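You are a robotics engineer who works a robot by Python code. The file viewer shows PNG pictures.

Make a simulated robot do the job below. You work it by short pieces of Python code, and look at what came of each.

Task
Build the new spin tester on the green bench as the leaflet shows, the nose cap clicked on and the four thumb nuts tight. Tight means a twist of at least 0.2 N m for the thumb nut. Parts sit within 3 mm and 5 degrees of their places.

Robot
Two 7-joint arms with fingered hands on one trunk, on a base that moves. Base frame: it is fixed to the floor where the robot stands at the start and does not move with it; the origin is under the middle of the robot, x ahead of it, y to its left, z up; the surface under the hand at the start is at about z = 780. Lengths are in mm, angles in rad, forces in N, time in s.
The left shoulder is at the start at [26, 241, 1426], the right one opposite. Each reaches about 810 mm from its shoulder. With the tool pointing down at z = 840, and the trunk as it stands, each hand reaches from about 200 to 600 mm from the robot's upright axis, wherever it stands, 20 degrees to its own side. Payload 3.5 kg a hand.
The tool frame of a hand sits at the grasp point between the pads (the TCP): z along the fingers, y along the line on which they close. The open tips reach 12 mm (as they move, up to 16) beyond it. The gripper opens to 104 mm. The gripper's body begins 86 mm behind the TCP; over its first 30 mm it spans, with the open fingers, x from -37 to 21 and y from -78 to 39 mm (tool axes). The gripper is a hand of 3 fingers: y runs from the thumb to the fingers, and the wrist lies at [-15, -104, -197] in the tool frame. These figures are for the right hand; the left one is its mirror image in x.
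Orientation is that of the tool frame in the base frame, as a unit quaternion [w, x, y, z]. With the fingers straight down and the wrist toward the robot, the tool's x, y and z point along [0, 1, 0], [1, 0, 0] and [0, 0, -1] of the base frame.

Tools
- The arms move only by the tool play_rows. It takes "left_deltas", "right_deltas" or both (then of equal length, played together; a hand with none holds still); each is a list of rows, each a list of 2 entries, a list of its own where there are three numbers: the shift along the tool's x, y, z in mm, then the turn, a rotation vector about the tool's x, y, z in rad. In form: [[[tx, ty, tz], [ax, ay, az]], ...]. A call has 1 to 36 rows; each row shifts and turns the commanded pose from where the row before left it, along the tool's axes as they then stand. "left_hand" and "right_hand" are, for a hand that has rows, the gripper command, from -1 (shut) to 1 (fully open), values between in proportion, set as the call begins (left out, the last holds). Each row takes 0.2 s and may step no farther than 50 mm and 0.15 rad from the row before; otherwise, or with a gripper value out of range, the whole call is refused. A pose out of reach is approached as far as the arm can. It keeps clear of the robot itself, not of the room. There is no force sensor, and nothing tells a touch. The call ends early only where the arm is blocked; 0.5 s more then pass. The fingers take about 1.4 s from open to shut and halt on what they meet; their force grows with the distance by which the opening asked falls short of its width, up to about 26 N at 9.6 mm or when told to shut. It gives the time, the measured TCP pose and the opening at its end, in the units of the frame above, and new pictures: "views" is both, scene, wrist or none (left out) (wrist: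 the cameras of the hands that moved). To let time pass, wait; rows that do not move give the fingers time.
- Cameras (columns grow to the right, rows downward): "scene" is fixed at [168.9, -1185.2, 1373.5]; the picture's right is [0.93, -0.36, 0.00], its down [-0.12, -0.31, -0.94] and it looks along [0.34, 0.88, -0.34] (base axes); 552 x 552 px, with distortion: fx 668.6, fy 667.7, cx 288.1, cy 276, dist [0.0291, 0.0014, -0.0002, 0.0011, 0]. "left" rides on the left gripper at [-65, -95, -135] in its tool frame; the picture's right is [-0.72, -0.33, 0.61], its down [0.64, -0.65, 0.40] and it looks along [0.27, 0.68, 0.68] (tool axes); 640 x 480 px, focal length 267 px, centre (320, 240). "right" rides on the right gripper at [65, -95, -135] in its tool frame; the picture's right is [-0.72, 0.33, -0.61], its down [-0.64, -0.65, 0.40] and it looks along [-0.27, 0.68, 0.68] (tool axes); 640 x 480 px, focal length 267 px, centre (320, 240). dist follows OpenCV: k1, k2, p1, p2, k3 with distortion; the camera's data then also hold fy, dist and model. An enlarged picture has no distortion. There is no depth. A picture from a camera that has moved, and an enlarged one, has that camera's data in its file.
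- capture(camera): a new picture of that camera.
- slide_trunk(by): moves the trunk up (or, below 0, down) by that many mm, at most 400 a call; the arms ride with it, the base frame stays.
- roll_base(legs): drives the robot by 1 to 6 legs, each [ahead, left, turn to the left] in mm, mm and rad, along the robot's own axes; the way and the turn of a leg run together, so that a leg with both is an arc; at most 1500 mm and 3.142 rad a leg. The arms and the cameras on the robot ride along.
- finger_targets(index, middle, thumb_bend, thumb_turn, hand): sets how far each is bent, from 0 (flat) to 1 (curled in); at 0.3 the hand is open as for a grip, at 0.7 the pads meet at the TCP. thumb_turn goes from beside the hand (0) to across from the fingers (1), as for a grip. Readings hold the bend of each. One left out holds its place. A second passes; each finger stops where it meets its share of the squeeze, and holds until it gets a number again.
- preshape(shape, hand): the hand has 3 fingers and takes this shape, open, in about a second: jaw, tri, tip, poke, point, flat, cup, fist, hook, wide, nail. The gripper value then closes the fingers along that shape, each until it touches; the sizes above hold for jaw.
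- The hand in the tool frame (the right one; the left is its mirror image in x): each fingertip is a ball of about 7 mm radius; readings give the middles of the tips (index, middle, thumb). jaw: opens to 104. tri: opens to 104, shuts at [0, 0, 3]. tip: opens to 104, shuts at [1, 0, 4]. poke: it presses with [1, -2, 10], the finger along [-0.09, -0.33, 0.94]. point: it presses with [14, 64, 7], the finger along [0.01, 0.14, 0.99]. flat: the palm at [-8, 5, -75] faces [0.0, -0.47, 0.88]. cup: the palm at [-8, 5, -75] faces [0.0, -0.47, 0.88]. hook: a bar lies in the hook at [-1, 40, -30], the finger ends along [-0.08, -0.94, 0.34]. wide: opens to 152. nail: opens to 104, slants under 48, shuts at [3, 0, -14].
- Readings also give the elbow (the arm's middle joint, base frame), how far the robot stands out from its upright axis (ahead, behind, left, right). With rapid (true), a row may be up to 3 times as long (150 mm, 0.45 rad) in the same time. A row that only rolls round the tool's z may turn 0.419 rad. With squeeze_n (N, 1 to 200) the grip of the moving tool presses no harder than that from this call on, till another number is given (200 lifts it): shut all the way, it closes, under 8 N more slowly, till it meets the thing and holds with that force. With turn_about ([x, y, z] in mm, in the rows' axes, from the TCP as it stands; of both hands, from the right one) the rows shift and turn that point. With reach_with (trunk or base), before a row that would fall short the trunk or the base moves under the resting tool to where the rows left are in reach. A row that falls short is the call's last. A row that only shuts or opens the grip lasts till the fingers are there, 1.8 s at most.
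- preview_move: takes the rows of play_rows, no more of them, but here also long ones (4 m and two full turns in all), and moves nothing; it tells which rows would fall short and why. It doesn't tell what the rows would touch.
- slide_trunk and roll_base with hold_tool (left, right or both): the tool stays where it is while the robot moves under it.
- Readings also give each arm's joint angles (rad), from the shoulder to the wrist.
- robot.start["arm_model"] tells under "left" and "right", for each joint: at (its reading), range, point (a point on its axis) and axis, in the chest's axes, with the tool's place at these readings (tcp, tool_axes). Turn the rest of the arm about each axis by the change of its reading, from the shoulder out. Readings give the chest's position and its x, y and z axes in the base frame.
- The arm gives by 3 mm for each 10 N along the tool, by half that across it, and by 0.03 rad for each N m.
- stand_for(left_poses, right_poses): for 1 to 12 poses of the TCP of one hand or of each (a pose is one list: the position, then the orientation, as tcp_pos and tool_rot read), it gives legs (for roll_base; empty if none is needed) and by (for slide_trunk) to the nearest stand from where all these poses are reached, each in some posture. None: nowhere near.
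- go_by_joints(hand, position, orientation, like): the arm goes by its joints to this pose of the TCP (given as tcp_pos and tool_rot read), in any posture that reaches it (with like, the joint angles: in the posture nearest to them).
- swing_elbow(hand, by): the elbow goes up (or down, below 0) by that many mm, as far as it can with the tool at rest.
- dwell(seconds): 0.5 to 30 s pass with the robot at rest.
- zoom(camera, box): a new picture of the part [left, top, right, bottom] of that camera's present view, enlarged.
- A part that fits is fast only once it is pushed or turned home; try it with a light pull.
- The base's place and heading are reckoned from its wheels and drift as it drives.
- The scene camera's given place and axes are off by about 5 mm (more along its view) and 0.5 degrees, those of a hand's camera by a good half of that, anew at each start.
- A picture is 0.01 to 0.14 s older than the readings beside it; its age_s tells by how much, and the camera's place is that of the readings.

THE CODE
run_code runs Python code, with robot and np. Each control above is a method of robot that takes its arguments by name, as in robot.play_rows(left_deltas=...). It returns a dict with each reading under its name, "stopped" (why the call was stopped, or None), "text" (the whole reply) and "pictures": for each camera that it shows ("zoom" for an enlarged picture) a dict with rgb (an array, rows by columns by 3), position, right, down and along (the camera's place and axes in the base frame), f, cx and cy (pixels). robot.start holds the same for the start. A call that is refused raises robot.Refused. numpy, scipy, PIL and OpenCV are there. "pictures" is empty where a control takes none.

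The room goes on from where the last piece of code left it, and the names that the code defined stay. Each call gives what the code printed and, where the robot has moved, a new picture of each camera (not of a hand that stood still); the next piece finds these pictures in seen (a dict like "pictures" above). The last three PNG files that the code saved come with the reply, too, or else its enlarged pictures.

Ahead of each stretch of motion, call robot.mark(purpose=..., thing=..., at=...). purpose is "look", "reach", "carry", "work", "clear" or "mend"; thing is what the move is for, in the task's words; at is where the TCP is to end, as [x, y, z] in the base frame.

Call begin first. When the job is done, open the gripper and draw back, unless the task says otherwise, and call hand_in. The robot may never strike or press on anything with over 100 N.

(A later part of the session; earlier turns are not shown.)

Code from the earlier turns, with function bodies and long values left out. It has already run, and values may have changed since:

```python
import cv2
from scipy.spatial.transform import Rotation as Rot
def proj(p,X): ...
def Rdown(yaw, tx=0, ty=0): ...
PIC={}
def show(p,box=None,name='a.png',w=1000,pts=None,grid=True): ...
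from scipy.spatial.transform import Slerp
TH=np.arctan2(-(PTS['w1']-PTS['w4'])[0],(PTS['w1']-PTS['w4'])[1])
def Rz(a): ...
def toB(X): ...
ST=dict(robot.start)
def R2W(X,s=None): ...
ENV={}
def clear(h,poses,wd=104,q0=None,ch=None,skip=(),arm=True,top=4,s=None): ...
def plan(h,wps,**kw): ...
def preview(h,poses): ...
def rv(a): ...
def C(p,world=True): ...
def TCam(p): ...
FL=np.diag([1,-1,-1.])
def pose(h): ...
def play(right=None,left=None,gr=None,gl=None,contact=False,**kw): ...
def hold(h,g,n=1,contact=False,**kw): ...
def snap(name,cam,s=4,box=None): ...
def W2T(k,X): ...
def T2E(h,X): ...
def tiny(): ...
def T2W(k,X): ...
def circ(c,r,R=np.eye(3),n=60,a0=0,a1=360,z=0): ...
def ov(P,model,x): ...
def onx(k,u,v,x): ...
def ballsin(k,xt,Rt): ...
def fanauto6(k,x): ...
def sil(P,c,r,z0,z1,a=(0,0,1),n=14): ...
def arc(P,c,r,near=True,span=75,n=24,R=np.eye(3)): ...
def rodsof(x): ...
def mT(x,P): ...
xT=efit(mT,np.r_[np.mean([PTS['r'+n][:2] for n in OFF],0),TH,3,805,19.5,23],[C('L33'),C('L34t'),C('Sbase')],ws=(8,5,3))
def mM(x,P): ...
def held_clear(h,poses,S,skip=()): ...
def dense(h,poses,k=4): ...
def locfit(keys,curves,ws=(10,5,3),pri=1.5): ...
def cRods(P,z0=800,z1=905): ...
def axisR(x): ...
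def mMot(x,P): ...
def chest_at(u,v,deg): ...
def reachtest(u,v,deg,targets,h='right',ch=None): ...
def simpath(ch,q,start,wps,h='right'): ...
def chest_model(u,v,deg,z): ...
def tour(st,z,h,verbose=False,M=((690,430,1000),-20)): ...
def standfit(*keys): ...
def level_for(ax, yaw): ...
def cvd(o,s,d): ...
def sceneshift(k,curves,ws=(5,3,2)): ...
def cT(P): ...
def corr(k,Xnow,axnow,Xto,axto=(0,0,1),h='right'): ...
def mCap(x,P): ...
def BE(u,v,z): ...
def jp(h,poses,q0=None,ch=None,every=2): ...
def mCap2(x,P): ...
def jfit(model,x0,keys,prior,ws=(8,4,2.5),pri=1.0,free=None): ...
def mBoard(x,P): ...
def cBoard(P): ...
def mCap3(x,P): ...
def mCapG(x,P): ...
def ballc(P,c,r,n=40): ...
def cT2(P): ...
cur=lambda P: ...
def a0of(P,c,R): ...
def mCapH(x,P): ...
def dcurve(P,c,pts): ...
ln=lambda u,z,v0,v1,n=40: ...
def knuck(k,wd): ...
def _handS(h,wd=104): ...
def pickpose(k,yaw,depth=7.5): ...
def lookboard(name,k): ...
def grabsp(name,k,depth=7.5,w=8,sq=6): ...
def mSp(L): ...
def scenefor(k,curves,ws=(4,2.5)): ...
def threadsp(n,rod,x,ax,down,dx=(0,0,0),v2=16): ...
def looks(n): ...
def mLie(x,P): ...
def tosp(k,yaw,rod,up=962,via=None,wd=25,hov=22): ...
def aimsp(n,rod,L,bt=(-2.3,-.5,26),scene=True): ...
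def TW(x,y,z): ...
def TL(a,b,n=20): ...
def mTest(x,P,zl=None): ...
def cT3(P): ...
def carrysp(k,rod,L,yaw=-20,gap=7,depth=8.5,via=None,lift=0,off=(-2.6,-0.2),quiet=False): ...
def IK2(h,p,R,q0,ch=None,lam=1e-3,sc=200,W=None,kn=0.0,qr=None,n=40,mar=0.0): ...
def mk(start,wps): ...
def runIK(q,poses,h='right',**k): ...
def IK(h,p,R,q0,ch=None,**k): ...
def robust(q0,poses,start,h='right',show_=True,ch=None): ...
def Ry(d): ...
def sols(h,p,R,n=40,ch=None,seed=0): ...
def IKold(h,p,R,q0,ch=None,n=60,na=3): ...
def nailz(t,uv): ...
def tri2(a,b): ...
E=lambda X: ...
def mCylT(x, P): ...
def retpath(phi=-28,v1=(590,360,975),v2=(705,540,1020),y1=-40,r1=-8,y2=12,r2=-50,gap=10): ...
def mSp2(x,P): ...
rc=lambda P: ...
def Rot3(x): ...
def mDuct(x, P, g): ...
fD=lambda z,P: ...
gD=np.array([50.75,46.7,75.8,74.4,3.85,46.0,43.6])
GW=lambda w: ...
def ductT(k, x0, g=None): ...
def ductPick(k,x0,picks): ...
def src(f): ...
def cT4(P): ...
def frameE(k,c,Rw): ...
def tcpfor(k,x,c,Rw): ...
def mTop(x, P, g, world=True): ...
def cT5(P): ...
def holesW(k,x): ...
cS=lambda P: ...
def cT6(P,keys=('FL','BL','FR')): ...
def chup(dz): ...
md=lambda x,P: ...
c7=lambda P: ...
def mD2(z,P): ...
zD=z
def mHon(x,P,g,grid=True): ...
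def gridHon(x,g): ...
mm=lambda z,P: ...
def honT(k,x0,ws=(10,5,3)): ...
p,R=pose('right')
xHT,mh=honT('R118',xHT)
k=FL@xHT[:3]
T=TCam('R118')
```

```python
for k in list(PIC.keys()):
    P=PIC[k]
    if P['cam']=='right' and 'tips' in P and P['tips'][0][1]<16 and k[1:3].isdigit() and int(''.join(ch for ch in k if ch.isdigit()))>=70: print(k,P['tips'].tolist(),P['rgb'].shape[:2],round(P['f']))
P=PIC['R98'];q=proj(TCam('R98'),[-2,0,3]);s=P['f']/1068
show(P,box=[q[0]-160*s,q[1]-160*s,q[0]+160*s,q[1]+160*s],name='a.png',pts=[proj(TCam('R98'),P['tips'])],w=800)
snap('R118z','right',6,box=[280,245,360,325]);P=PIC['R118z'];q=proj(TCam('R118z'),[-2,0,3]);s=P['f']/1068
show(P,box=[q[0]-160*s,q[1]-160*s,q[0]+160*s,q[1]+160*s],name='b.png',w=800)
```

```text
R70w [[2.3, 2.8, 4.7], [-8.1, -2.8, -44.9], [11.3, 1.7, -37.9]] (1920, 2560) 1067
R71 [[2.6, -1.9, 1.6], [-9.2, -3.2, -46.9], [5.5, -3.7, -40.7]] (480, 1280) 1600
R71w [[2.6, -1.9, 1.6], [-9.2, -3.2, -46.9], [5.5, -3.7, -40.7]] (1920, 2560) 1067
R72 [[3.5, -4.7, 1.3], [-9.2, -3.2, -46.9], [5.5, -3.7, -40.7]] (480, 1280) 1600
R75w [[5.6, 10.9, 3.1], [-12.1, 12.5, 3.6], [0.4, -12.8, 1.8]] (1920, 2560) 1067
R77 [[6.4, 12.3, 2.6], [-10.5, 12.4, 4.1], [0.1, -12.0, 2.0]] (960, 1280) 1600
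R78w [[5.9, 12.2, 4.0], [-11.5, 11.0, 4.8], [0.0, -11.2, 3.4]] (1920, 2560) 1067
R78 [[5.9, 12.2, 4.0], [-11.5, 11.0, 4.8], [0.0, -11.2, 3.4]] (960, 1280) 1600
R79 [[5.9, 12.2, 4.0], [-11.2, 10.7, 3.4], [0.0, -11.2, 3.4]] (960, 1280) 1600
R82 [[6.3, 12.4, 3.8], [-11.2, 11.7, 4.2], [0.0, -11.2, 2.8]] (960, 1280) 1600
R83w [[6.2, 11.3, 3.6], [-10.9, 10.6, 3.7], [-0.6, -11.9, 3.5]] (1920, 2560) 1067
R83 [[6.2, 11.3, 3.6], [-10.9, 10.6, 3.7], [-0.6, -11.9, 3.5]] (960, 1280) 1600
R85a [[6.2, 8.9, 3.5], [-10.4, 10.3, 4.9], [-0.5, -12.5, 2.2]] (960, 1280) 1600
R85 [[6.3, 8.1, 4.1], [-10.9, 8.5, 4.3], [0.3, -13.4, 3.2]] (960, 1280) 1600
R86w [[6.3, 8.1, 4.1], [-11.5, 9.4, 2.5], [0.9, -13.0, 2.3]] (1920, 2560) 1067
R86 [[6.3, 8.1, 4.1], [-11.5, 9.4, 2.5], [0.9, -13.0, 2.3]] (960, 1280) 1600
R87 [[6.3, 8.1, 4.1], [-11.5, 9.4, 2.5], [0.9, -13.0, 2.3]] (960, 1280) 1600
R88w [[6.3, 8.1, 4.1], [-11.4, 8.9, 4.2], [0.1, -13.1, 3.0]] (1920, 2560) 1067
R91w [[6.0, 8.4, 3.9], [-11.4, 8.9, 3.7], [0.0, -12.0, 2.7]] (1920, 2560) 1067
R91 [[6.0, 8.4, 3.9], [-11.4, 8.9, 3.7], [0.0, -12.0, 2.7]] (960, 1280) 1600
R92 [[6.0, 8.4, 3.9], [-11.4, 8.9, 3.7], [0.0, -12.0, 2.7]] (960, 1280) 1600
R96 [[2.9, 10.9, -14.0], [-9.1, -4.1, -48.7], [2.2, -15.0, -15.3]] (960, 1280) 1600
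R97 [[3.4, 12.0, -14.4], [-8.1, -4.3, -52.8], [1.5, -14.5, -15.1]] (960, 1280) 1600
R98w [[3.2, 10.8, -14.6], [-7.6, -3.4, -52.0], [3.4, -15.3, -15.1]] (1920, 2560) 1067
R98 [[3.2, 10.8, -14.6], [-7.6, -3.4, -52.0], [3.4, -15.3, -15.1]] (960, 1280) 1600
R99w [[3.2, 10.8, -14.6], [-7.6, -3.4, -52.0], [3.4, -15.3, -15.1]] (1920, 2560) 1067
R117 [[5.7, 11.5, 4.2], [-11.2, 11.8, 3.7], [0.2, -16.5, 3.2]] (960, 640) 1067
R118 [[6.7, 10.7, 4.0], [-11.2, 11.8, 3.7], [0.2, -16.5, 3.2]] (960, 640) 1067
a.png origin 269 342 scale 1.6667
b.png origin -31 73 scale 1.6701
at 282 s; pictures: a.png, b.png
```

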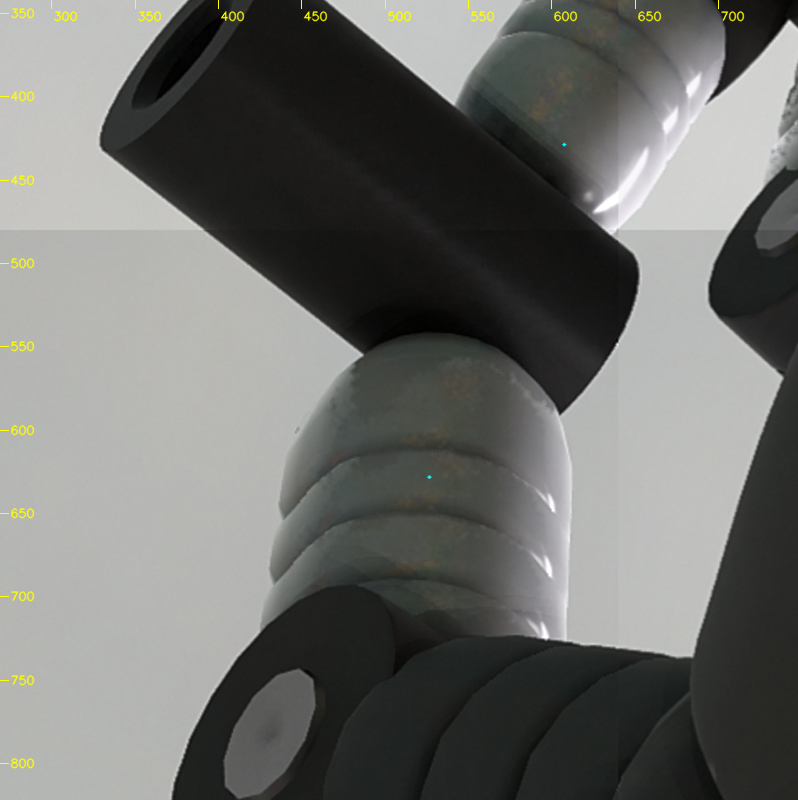

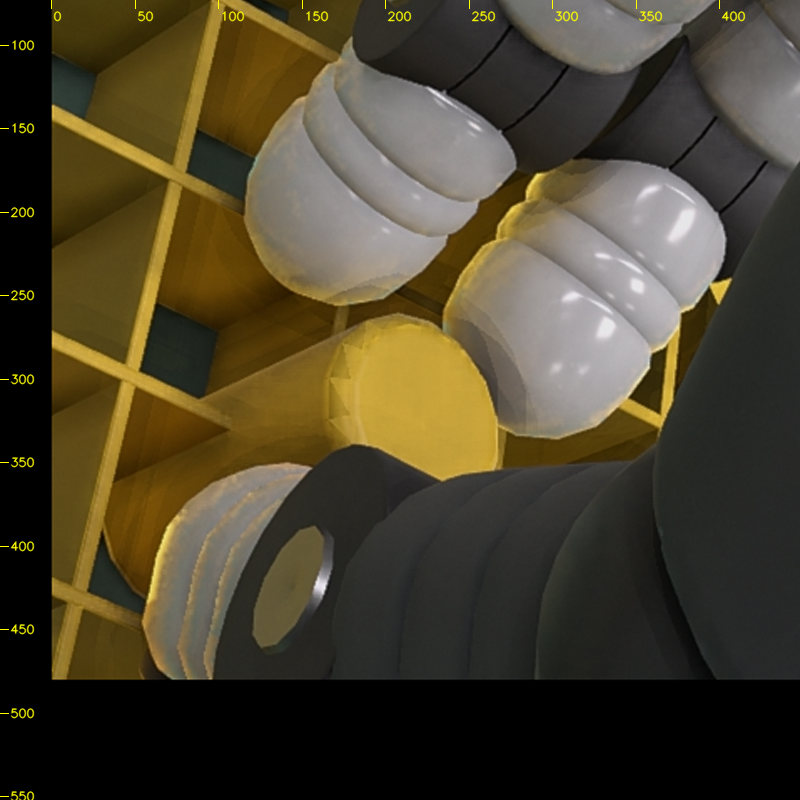

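```python
robot.mark(purpose='mend',thing='honeycomb',at=pose('right')[0].tolist())
p,R=pose('right')
hold('right',GW(23),1,contact=True)
snap('R119','right',4,box=[200,230,360,390])
xHT,mh=honT('R119',np.r_[FL.T@[-2,-2.7,12],0,0]);T=TCam('R119')
snap('S119','scene',6,box=[85,220,177,312])
show(PIC['R119'],box=[100,20,640,620],name='b.png',pts=ov(T,mh,xHT)+[proj(T,np.array(ST['right_fingertips']))]);show(PIC['S119'],box=[150,200,300,300],name='a.png')
```

```text
right meas-cmd [-0.4  0.3  0. ] [-0.06 -0.05 -0.07]
right t 282.5 tcp [375.15 531.75 807.59] benchW [482.2 455.  807.6] yaw/tilt [-31.83  -0.08   0.04] w 23.1 q [-0.7, 0.37, 0.143, 1.801, -0.291, -0.789, 1.299] elbowB [ 156.  426. 1155.] tips [[6.4, 18.6, 4.0], [-10.8, 18.0, 4.1], [0.4, -18.5, 3.8]]
honey top in tool [-2.49 -1.69 11.92] tilt [ 0.23 -0.12]
b.png origin 100 20 scale 1.6667
a.png origin 150 200 scale 6.6667
at 283 s; pictures: scene, right, b.png, a.png
```

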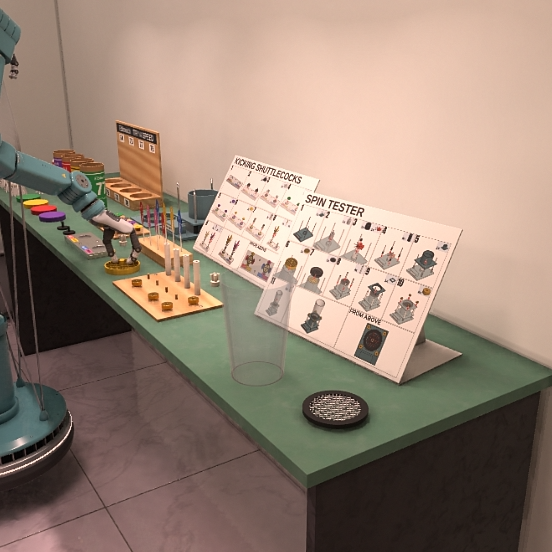

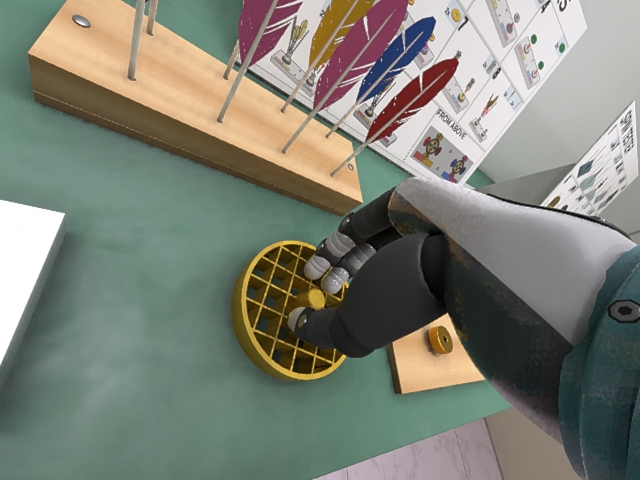

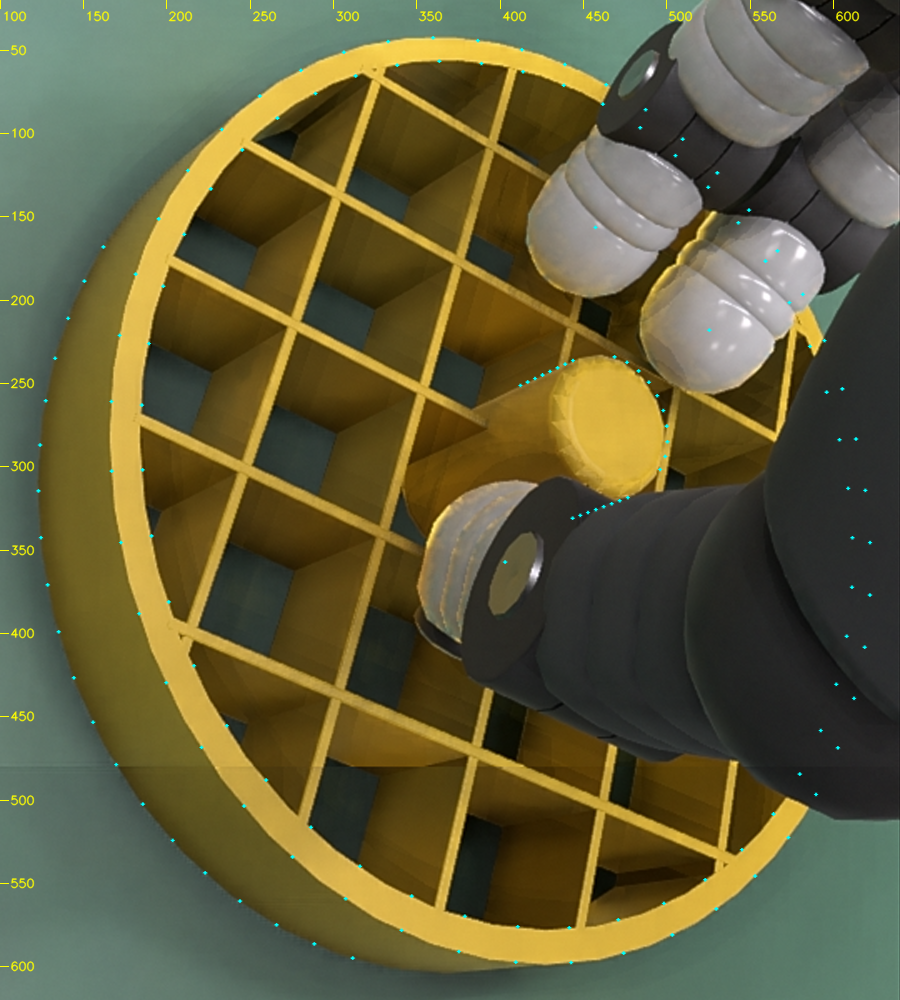

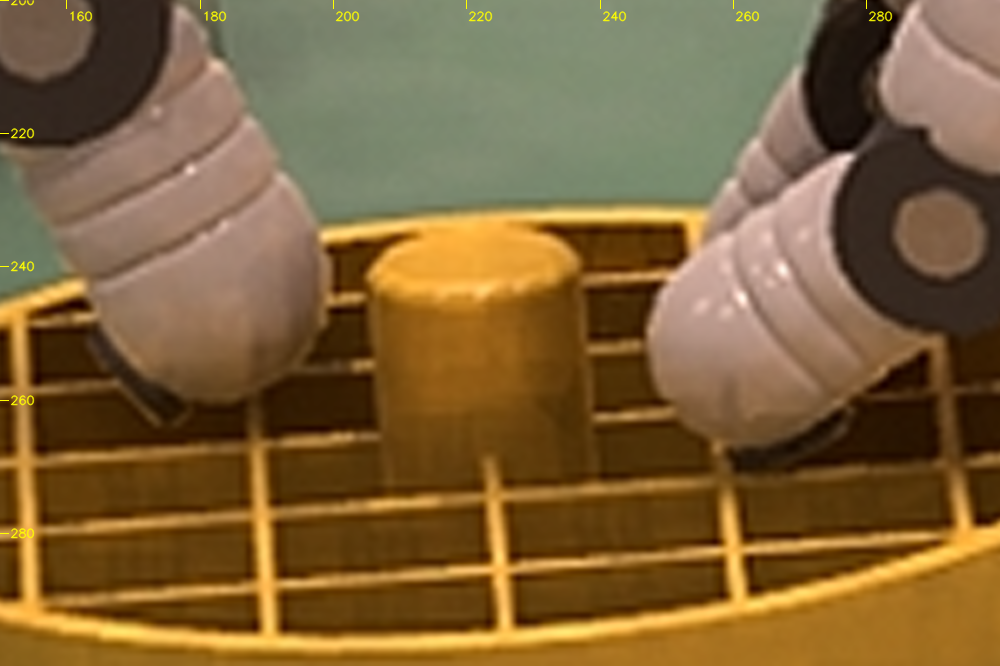

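```python
p,R=pose('right');t=FL@xHT[:3]
Rg=R@rv(np.radians([-1.6,0,0]));pg=p+R@t-Rg@np.array([-2.3,0.0,12.75]);print(pg-p)
play(right=[(p+[0,0,.9],R),(pg,Rg)],contact=True)
hold('right',GW(3.7),1,contact=True,squeeze_n=5)
snap('R120','right',4,box=[200,230,360,390]);snap('S120','scene',6,box=[85,220,177,312])
xHT,mh=honT('R120',np.r_[FL.T@[-2.3,-.5,12.7],0,0]);k=FL@xHT[:3];T=TCam('R120')
print([round(float(np.linalg.norm((t-k)[:2])),1) for t in np.array(ST['right_fingertips'])],ST['right_width'],ST['right_bend'])
show(PIC['R120'],box=[100,20,640,620],name='b.png',pts=ov(T,mh,xHT)+[proj(T,np.array(ST['right_fingertips']))]);show(PIC['S120'],box=[150,200,300,300],name='a.png')
```

```text
[-2.    0.5   0.82]
right meas-cmd [-1.4 -0.9  0. ] [-0.09  0.31 -0.02]
right t 283.3 tcp [373.15 532.25 808.41] benchW [480.3 455.9 808.4] yaw/tilt [-31.83  -1.68   0.04] w 23.4 q [-0.705, 0.346, 0.147, 1.805, -0.34, -0.777, 1.311] elbowB [ 152.  434. 1152.] tips [[6.4, 18.6, 4.0], [-10.8, 18.0, 4.1], [0.0, -19.6, 3.9]]
right meas-cmd [-1.4 -0.9 -0.2] [-0.02  0.38 -0.04]
right t 284.9 tcp [373.15 532.25 808.41] benchW [480.3 455.9 808.4] yaw/tilt [-31.83  -1.68   0.04] w 5.6 q [-0.705, 0.346, 0.147, 1.805, -0.339, -0.778, 1.311] elbowB [ 152.  434. 1152.] tips [[5.8, 7.7, 3.7], [-10.7, 10.3, 3.7], [0.4, -13.5, 2.1]]
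honey top in tool [-2.95 -0.63 12.31] tilt [ 1.31 -0.08]
[12.1, 13.4, 13.3] 5.6 [0.68, 0.68, 0.66, 1.0]
b.png origin 100 20 scale 1.6667
a.png origin 150 200 scale 6.6667
at 285 s; pictures: scene, right, b.png, a.png
```

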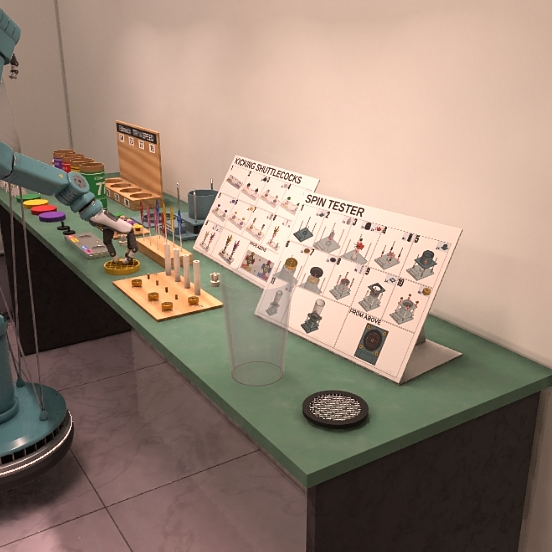

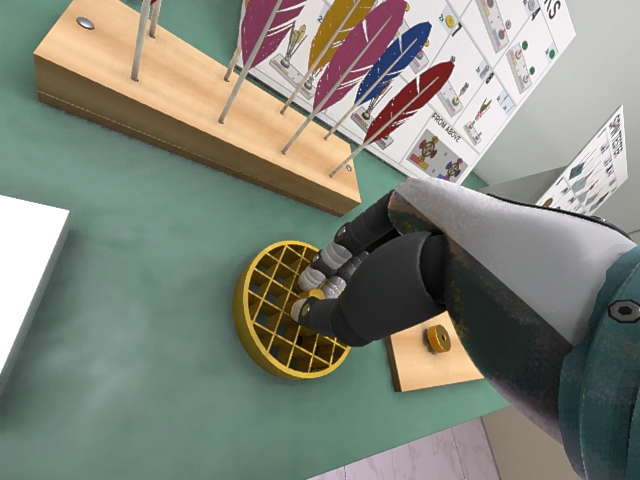

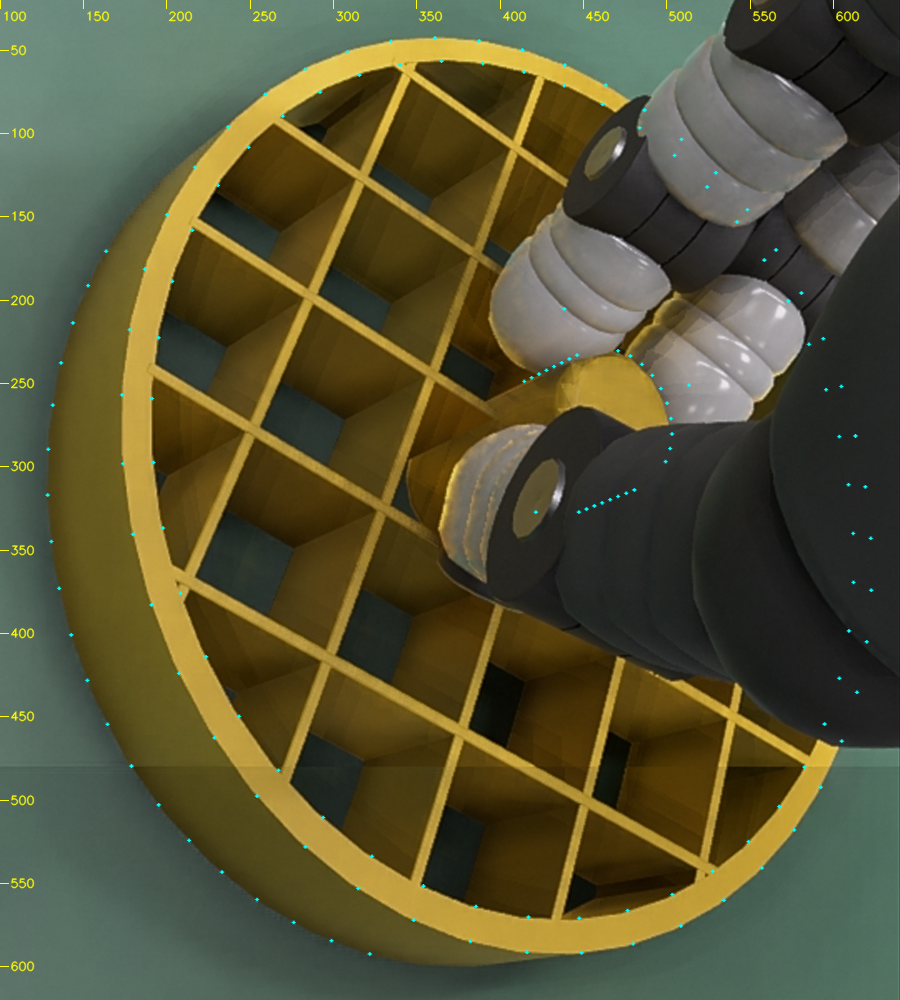

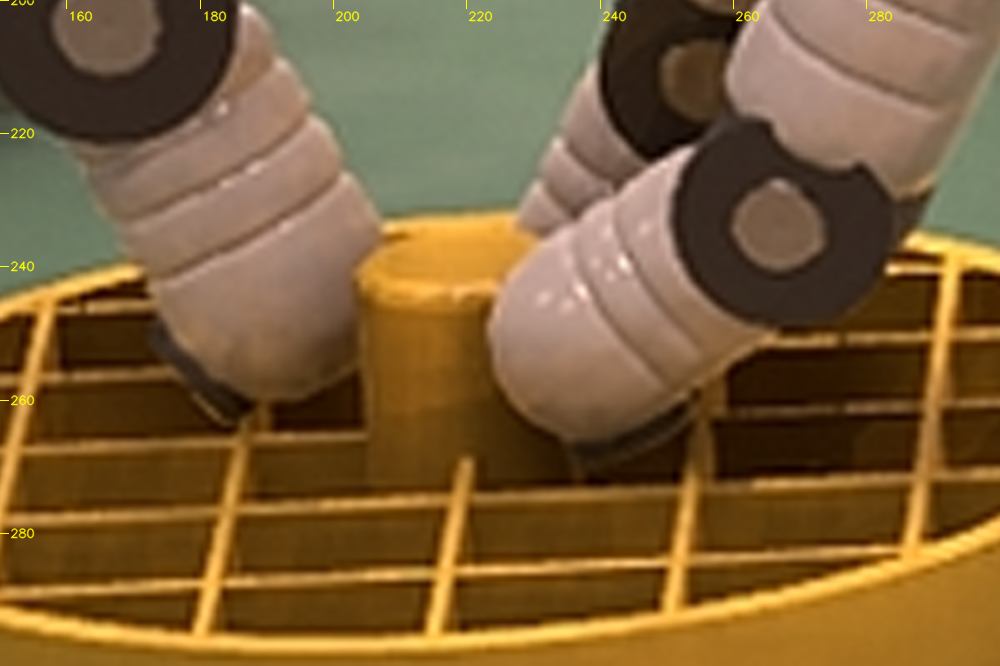

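```python
p,R=pose('right')
robot.mark(purpose='carry',thing='honeycomb',at=BE(839.8,678.6,903).tolist())
play(right=plan('right',[(p+[0,0,16],R)],v=6,ease=2))
snap('R121','right',4,box=[200,230,360,390]);snap('S121','scene',6,box=[85,220,177,312])
xHT,mh=honT('R121',xHT);k=FL@xHT[:3];T=TCam('R121')
print([round(float(np.linalg.norm((t-k)[:2])),1) for t in np.array(ST['right_fingertips'])],ST['right_width'],ST['right_bend'])
show(PIC['R121'],box=[100,20,640,620],name='b.png',pts=ov(T,mh,xHT)+[proj(T,np.array(ST['right_fingertips']))]);show(PIC['S121'],box=[100,140,360,340],name='a.png')
```

```text
right meas-cmd [ 0.1 -0.5  0. ] [-0.05  0.33 -0.05]
right t 286.2 tcp [373.19 532.06 824.41] benchW [480.3 455.7 824.4] yaw/tilt [-31.85  -1.57  -0.02] w 5.6 q [-0.737, 0.372, 0.152, 1.869, -0.312, -0.82, 1.312] elbowB [ 151.  423. 1160.] tips [[5.8, 7.7, 3.7], [-10.7, 10.3, 3.7], [0.4, -13.5, 2.1]]
honey top in tool [-2.97 -0.85 12.08] tilt [0.42 0.73]
[12.3, 13.6, 13.1] 5.6 [0.69, 0.68, 0.66, 1.0]
b.png origin 100 20 scale 1.6667
a.png origin 100 140 scale 3.8462
at 286 s; pictures: scene, right, b.png, a.png
```

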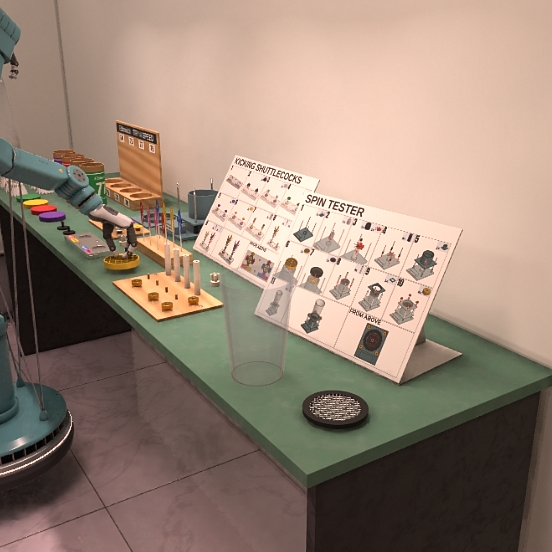

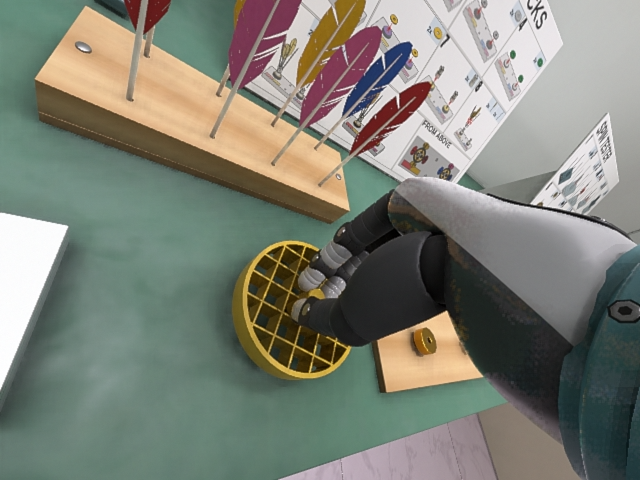

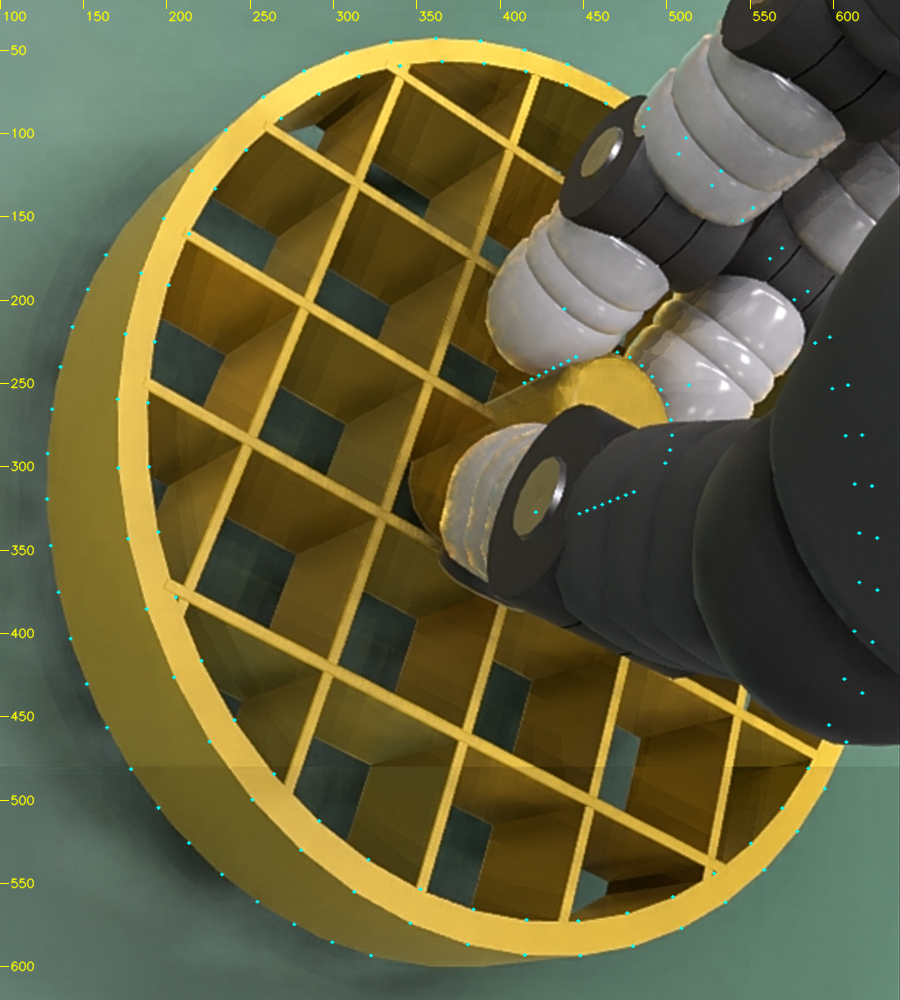

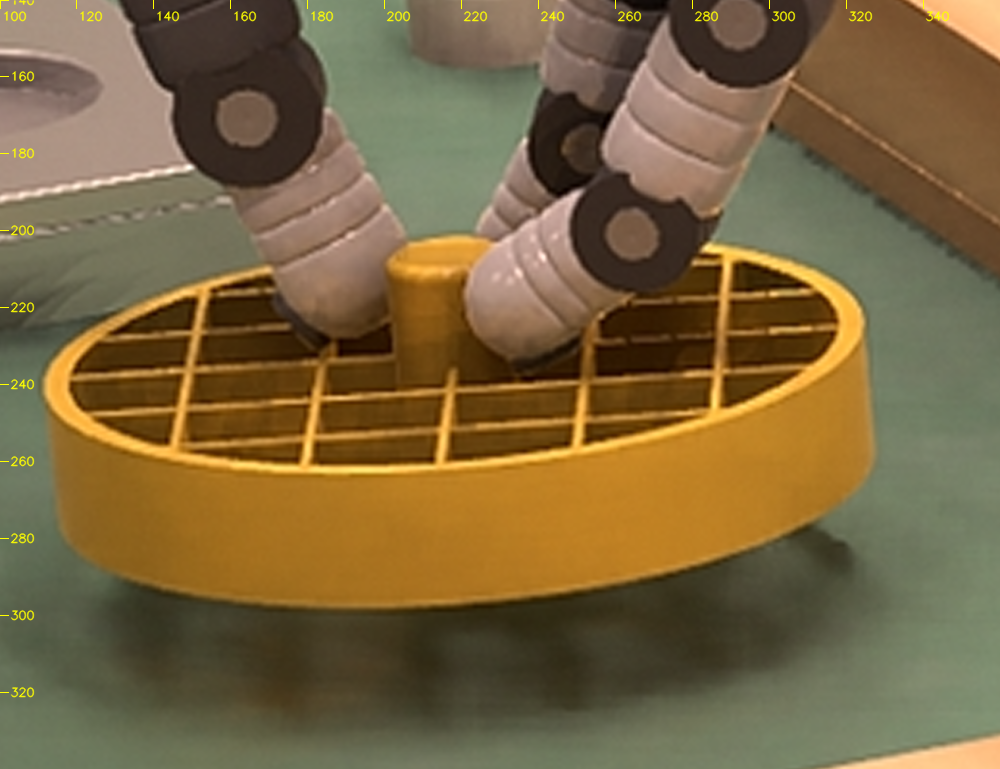

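```python
def gridyaw(k,x,y0,rng=8):
    T=TCam(k);im=T['rgb'].astype(float).sum(2);best=[]
    for a in np.radians(np.arange(y0-rng,y0+rng,.1)):
        R_=Rot3(np.r_[x[3:5],a]);pts=[]
        for i in (-2,-1,0,1,2):
            s=np.linspace(-40,40,60);pts+=[np.c_[s,0*s+15*i,0*s],np.c_[0*s+15*i,s,0*s]]
        pts=np.vstack(pts);pts=pts[np.hypot(pts[:,0],pts[:,1])<41];X=(pts@R_.T+x[:3])@FL.T;X=X[X[:,0]>10];q=proj(T,X)
        best.append((cv2.remap(im.astype(np.float32),(q[None,:,0]-.5).astype(np.float32),(q[None,:,1]-.5).astype(np.float32),cv2.INTER_LINEAR).mean(),a))
    return max(best)[1]
ya=gridyaw('R121',xHT,-90+11,12);print(np.degrees(ya))
xH6=np.r_[xHT[:5],ya]
cD=np.r_[zD[:2],0];RIM=904.6
pt,Rt_=tcpfor('R114',xH6,cD+[0,0,RIM+16+10],Rz(xT[2]));print(toB(R2W(pt)),Rot.from_matrix(Rdown(TH).T@Rt_).as_euler('ZXY',degrees=True))
p,R=pose('right')
Rm=Slerp([0,1],Rot.from_matrix([R,Rt_]))
wp=[(p+[0,0,105],R),(BE(525,500,985),Rm(.15).as_matrix()),(BE(800,662,988),Rm(.95).as_matrix()),(pt+[0,0,28],Rt_,25),(pt,Rt_,14)]
ps=plan('right',wp,v=36,rnd=18,ease=3);print(len(ps))
HH=[[46*np.cos(a)-3,46*np.sin(a),z,1] for a in np.linspace(0,6.28,16,endpoint=False) for z in (13,28)]+[[0,0,28,1]]
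Q=robust(ST['right_joint angles'],ps,(p,R));held_clear('right',dense('right',ps),HH,skip=('table','honey','knob'));clear('right',ps,10,skip=('table','honey','knob'));preview('right',ps)
```

```text
-82.3000000000005
[483.47 455.46 745.64] [38.77 -0.57  1.93]
37
end [-0.55  0.41 -0.03  1.5  -0.47 -0.73  1.68] err 0.2 margin [0.25 0.74 2.28 0.11 2.39 0.37 1.33] | j1 of variants [-0.55, -0.55, -0.55, -0.55] errs [0, 0, 0, 0] max j2 0.57
held clear [('feathers', (-33, 95)), ('rodFR', (0, 77)), ('duct', (23, 74)), ('rodFL', (42, 63))]
right clear: [('feathers', -41, 'finger', 27), ('rodFR', 16, 'finger', 18), ('duct', 53, 'finger', 17), ('leafK', 77, 'finger', 20)] ('ikerr 0.1', 'q', [-0.55, 0.42, -0.05, 1.5, -0.47, -0.73, 1.7], 'elbow', [195.0, 433.0, 1134.0])
every row is in reach
at 286 s; pictures: scene
```

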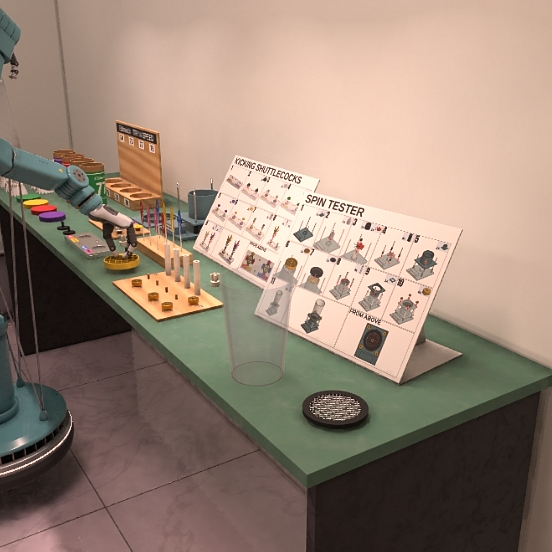

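```python
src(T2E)
def W2Ek(k,X):
    p_,R_=PIC[k]['tcp'];return W2T(k,X)@R_.T+p_
def frameE(k,c,Rw):
    o=W2Ek(k,c);A=np.stack([W2Ek(k,np.array(c)+Rw[:,i]*50)-o for i in range(3)],1)/50;U,_,Vt=np.linalg.svd(A);return o,U@Vt
pt,Rt_=tcpfor('R114',xH6,cD+[0,0,RIM+16+10],Rz(xT[2]));print(toB(R2W(pt)),Rot.from_matrix(Rdown(TH).T@Rt_).as_euler('ZXY',degrees=True))
p,R=pose('right')
Rm=Slerp([0,1],Rot.from_matrix([R,Rt_]))
wp=[(p+[0,0,105],R),(BE(525,500,985),Rm(.15).as_matrix()),(BE(800,662,988),Rm(.95).as_matrix()),(pt+[0,0,28],Rt_,25),(pt,Rt_,14)]
ps=plan('right',wp,v=36,rnd=18,ease=3);print(len(ps))
Q=robust(ST['right_joint angles'],ps,(p,R));held_clear('right',dense('right',ps),HH,skip=('table','honey','knob'));clear('right',ps,10,skip=('table','honey','knob'));preview('right',ps)
```

```text
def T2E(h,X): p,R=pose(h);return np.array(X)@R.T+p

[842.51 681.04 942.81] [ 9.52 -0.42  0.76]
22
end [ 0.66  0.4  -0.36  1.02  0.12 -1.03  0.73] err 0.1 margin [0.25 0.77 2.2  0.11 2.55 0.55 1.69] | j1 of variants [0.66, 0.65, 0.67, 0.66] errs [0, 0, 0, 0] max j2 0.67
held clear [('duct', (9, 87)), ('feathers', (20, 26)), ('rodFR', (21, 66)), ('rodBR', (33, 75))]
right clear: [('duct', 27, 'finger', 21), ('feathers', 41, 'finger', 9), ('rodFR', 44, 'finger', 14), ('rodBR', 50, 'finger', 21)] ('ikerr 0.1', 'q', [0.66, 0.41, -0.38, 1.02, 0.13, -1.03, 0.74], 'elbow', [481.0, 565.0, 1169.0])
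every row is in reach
at 286 s; pictures: scene
```

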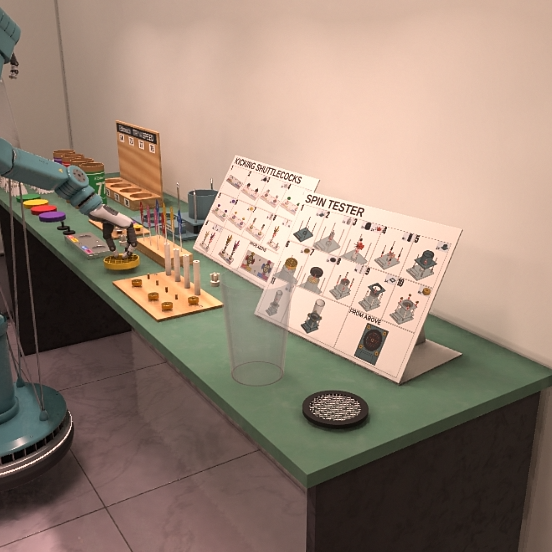

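```python
robot.mark(purpose='carry',thing='honeycomb',at=(pt-[0,0,40]).tolist())
play(right=ps)
snap('R122','right',4);snap('S122','scene',6,box=[160,150,252,242])
xHT,mh=honT('R122',xHT);T=TCam('R122')
for k_ in ('honey','knob'):ENV.pop(k_,None)
gD=list(gD);gD[0],gD[1],gD[2]=zD[4:7]
xDW=np.r_[zD[:3],0,0,zD[3]]
P=C('R122');show(P,box=[0,500,1800,1900],name='b.png',w=1300,pts=ov(T,mh,xHT)+[proj(P,c) for c in cT6(P)]+ov(P,md,xDW));show(PIC['S122'],name='a.png')
```

```text
right meas-cmd [ 1.7 -1.   1. ] [ 0.21 -0.04 -0.17]
right t 290.9 tcp [686.62 822.07 943.58] benchW [843.6 680.1 943.6] yaw/tilt [-9.67 -0.46  0.94] w 7.5 q [0.658, 0.396, -0.353, 1.014, 0.119, -1.019, 0.724] elbowB [ 482.  566. 1170.] tips [[5.9, 6.5, 3.7], [-10.6, 10.0, 3.1], [0.4, -13.5, 2.1]]
honey top in tool [-3.77 -0.9  11.92] tilt [1.27 2.3 ]
b.png origin 0 500 scale 0.7222
a.png origin 0 0 scale 1.8116
at 291 s; pictures: scene, right, b.png, a.png
```

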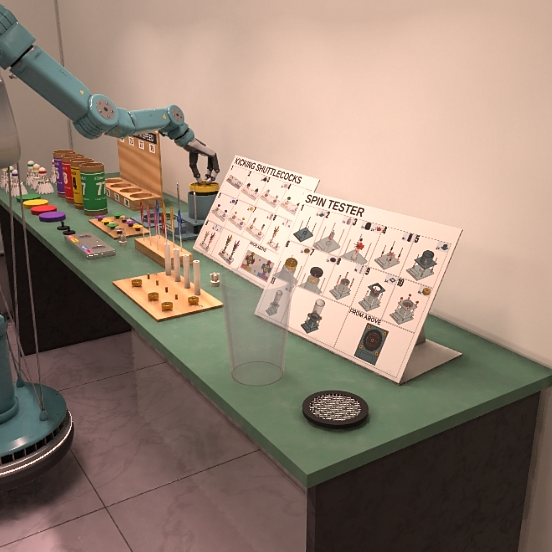

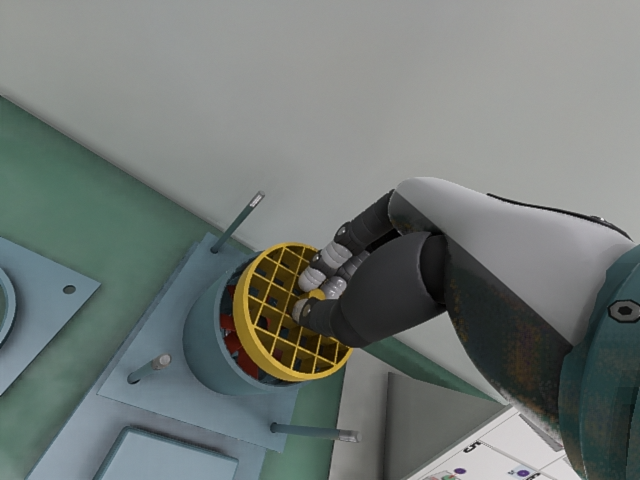

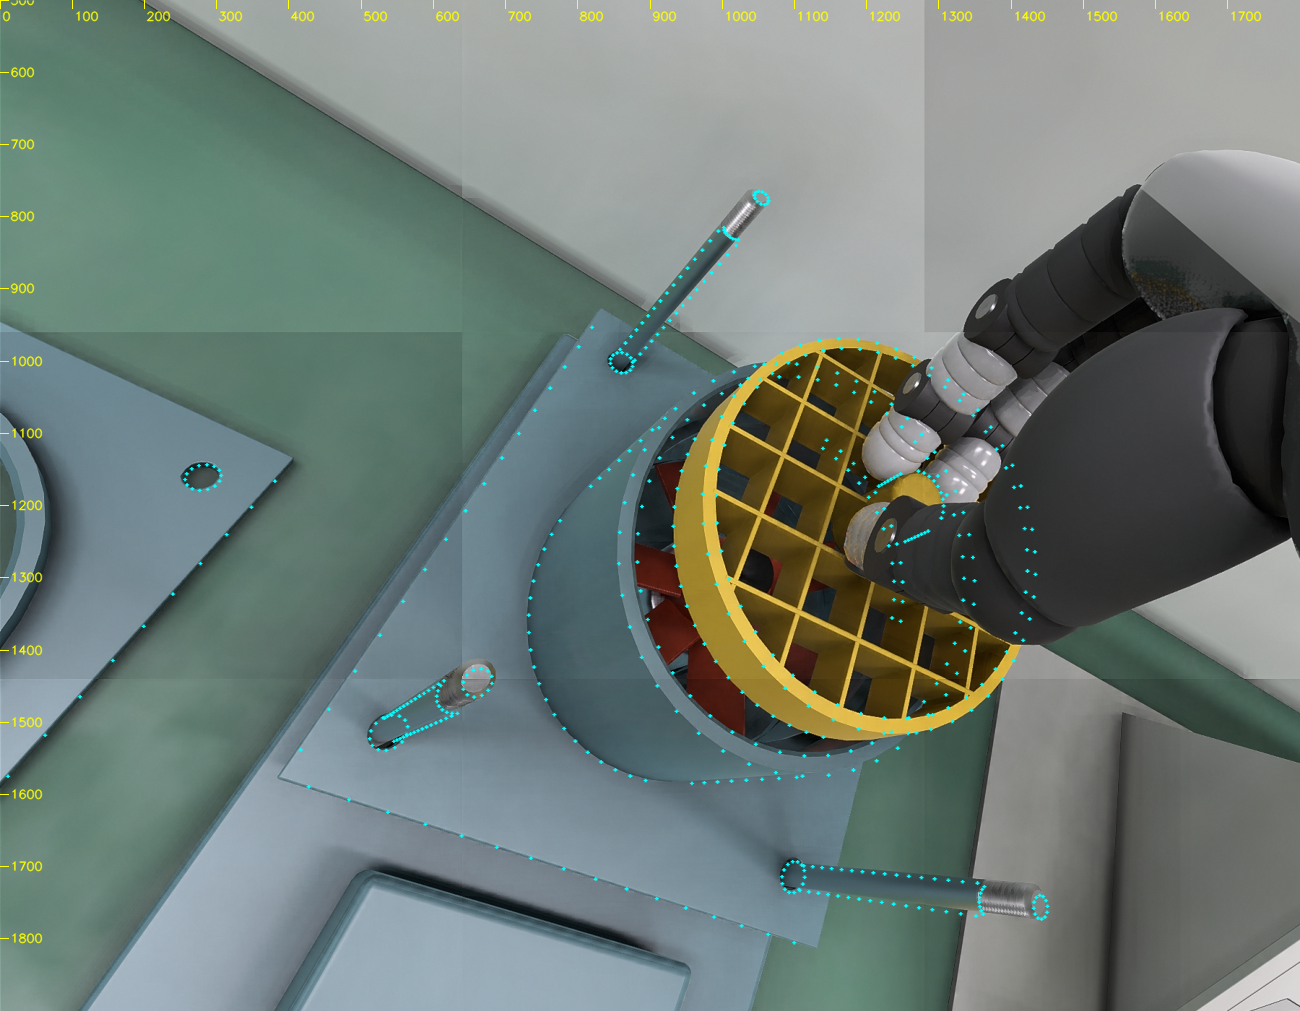

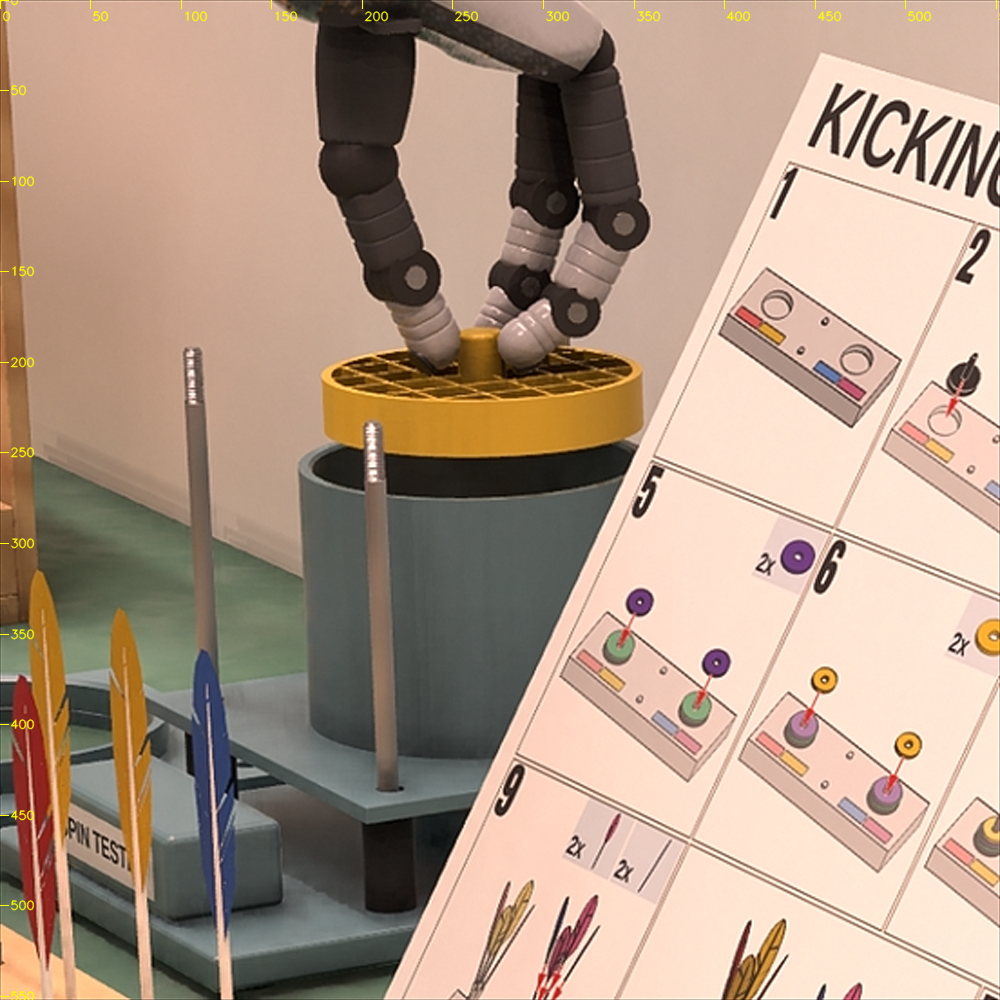

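```python
def cDuct(P,rim=True):
    c=xDW[:3];top=c+[0,0,gD[2]];a0=a0of(P,c,np.eye(3))
    return ([circ(top,gD[0],n=30,a0=a0-85,a1=a0+85)] if rim else [])+[circ(c,gD[0],n=20,a0=a0-50,a1=a0+50)]+sil(P,c,gD[0],5,gD[2]-12,n=8)
c8=lambda P:cT6(P)+cDuct(P)
locfit(['R122'],c8,ws=(8,4,2.5))
Rh=Rot3(np.r_[xHT[3:5],0]);bt=T2W('R122',FL@(xHT[:3]-Rh[:,2]*15.9));tp=T2W('R122',FL@xHT[:3]);ax=(tp-bt)/15.9
print('bottom - rim centre',toB(bt-cD-[0,0,RIM]).round(2),'axis',np.degrees(toB(ax)[:2]).round(2))
ya=gridyaw('R122',xHT,-82,8);print(np.degrees(ya));xH6=np.r_[xHT[:5],ya]
S=scenefor('S122',lambda P:cS(P)[:4]+sil(P,xDW[:3],gD[0],10,70,n=12)[:1]+sil(P,xDW[:3],gD[0],10,70,n=12)[1:])
Rw=np.stack([np.cross([0,1,0],ax),np.cross(ax,np.cross([0,1,0],ax)),ax],1)
show(S,box=[140,160,380,300],name='a.png',w=1200,pts=[proj(S,circ(tp,45.94,Rw)),proj(S,circ(bt,45.94,Rw)),proj(S,circ(cD+[0,0,RIM],gD[0]))])
```

```text
R122 nz [-0.67 -0.59  0.12] [ 0.01 -0.13 -0.14] inl 207 / 215
bottom - rim centre [ 1.64 -2.96 11.43] axis [0.88 1.25]
-80.90000000000052
scene shift [-0.03]
a.png origin 140 160 scale 5.0
at 291 s; pictures: a.png
```

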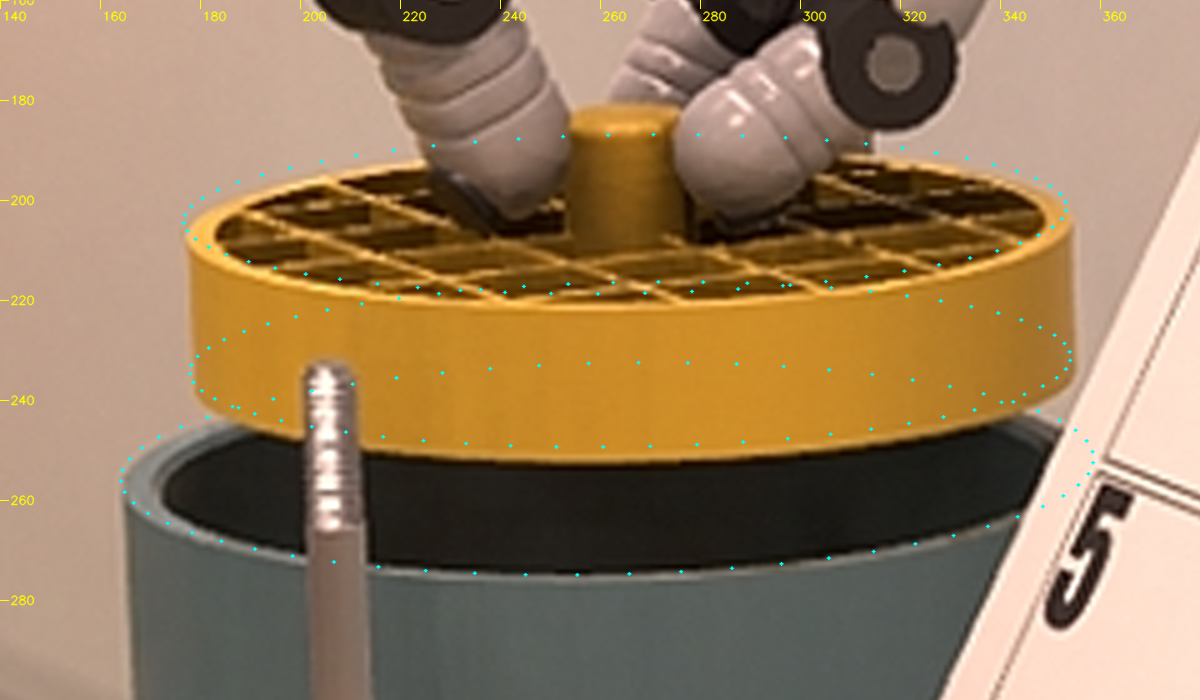

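```python
p1,R1=tcpfor('R122',xH6,cD+[0,0,RIM+16+3.5],Rz(xT[2]));print(p1-pose('right')[0])
play(right=plan('right',[(p1,R1,4),(p1-[0,0,7],R1,4)],w=0.02,rnd=1,ease=1))
snap('R123','right',4);snap('S123','scene',6,box=[160,150,252,242])
xHT,mh=honT('R123',xHT);T=TCam('R123')
locfit(['R123'],c8,ws=(8,4,2.5))
def honW(k,x):
    Rh=Rot3(np.r_[x[3:5],0]);bt=T2W(k,FL@(x[:3]-Rh[:,2]*15.9));tp=T2W(k,FL@x[:3]);ax=(tp-bt)/15.9
    print('bottom - rim centre',toB(bt-cD-[0,0,RIM]).round(2),'axis',np.degrees(toB(ax)[:2]).round(2))
honW('R123',xHT)
P=C('R123');show(P,box=[700,900,1500,1700],name='b.png',w=1000,pts=ov(T,mh,xHT));show(PIC['S123'],box=[140,160,380,320],name='a.png')
```

```text
[-2.43  1.89 -7.73]
right meas-cmd [ 0.4 -1.1  0.2] [-0.15  0.01  0.01]
right t 292.3 tcp [684.36 823.45 928.93] benchW [841.7 681.8 928.9] yaw/tilt [-10.94  -1.14   2.22] w 7.5 q [0.641, 0.38, -0.347, 0.981, 0.093, -0.967, 0.764] elbowB [ 477.  570. 1165.] tips [[5.9, 6.5, 3.7], [-10.6, 10.0, 3.1], [0.4, -13.5, 2.1]]
honey top in tool [-3.74 -0.96 11.85] tilt [1.37 2.33]
R123 nz [-0.97 -0.5  -0.48] [-0.1  -0.   -0.07] inl 192 / 208
bottom - rim centre [-0.63 -0.52 -3.93] axis [0.27 0.17]
b.png origin 700 900 scale 1.25
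a.png origin 140 160 scale 4.1667
at 292 s; pictures: scene, right, b.png, a.png
```

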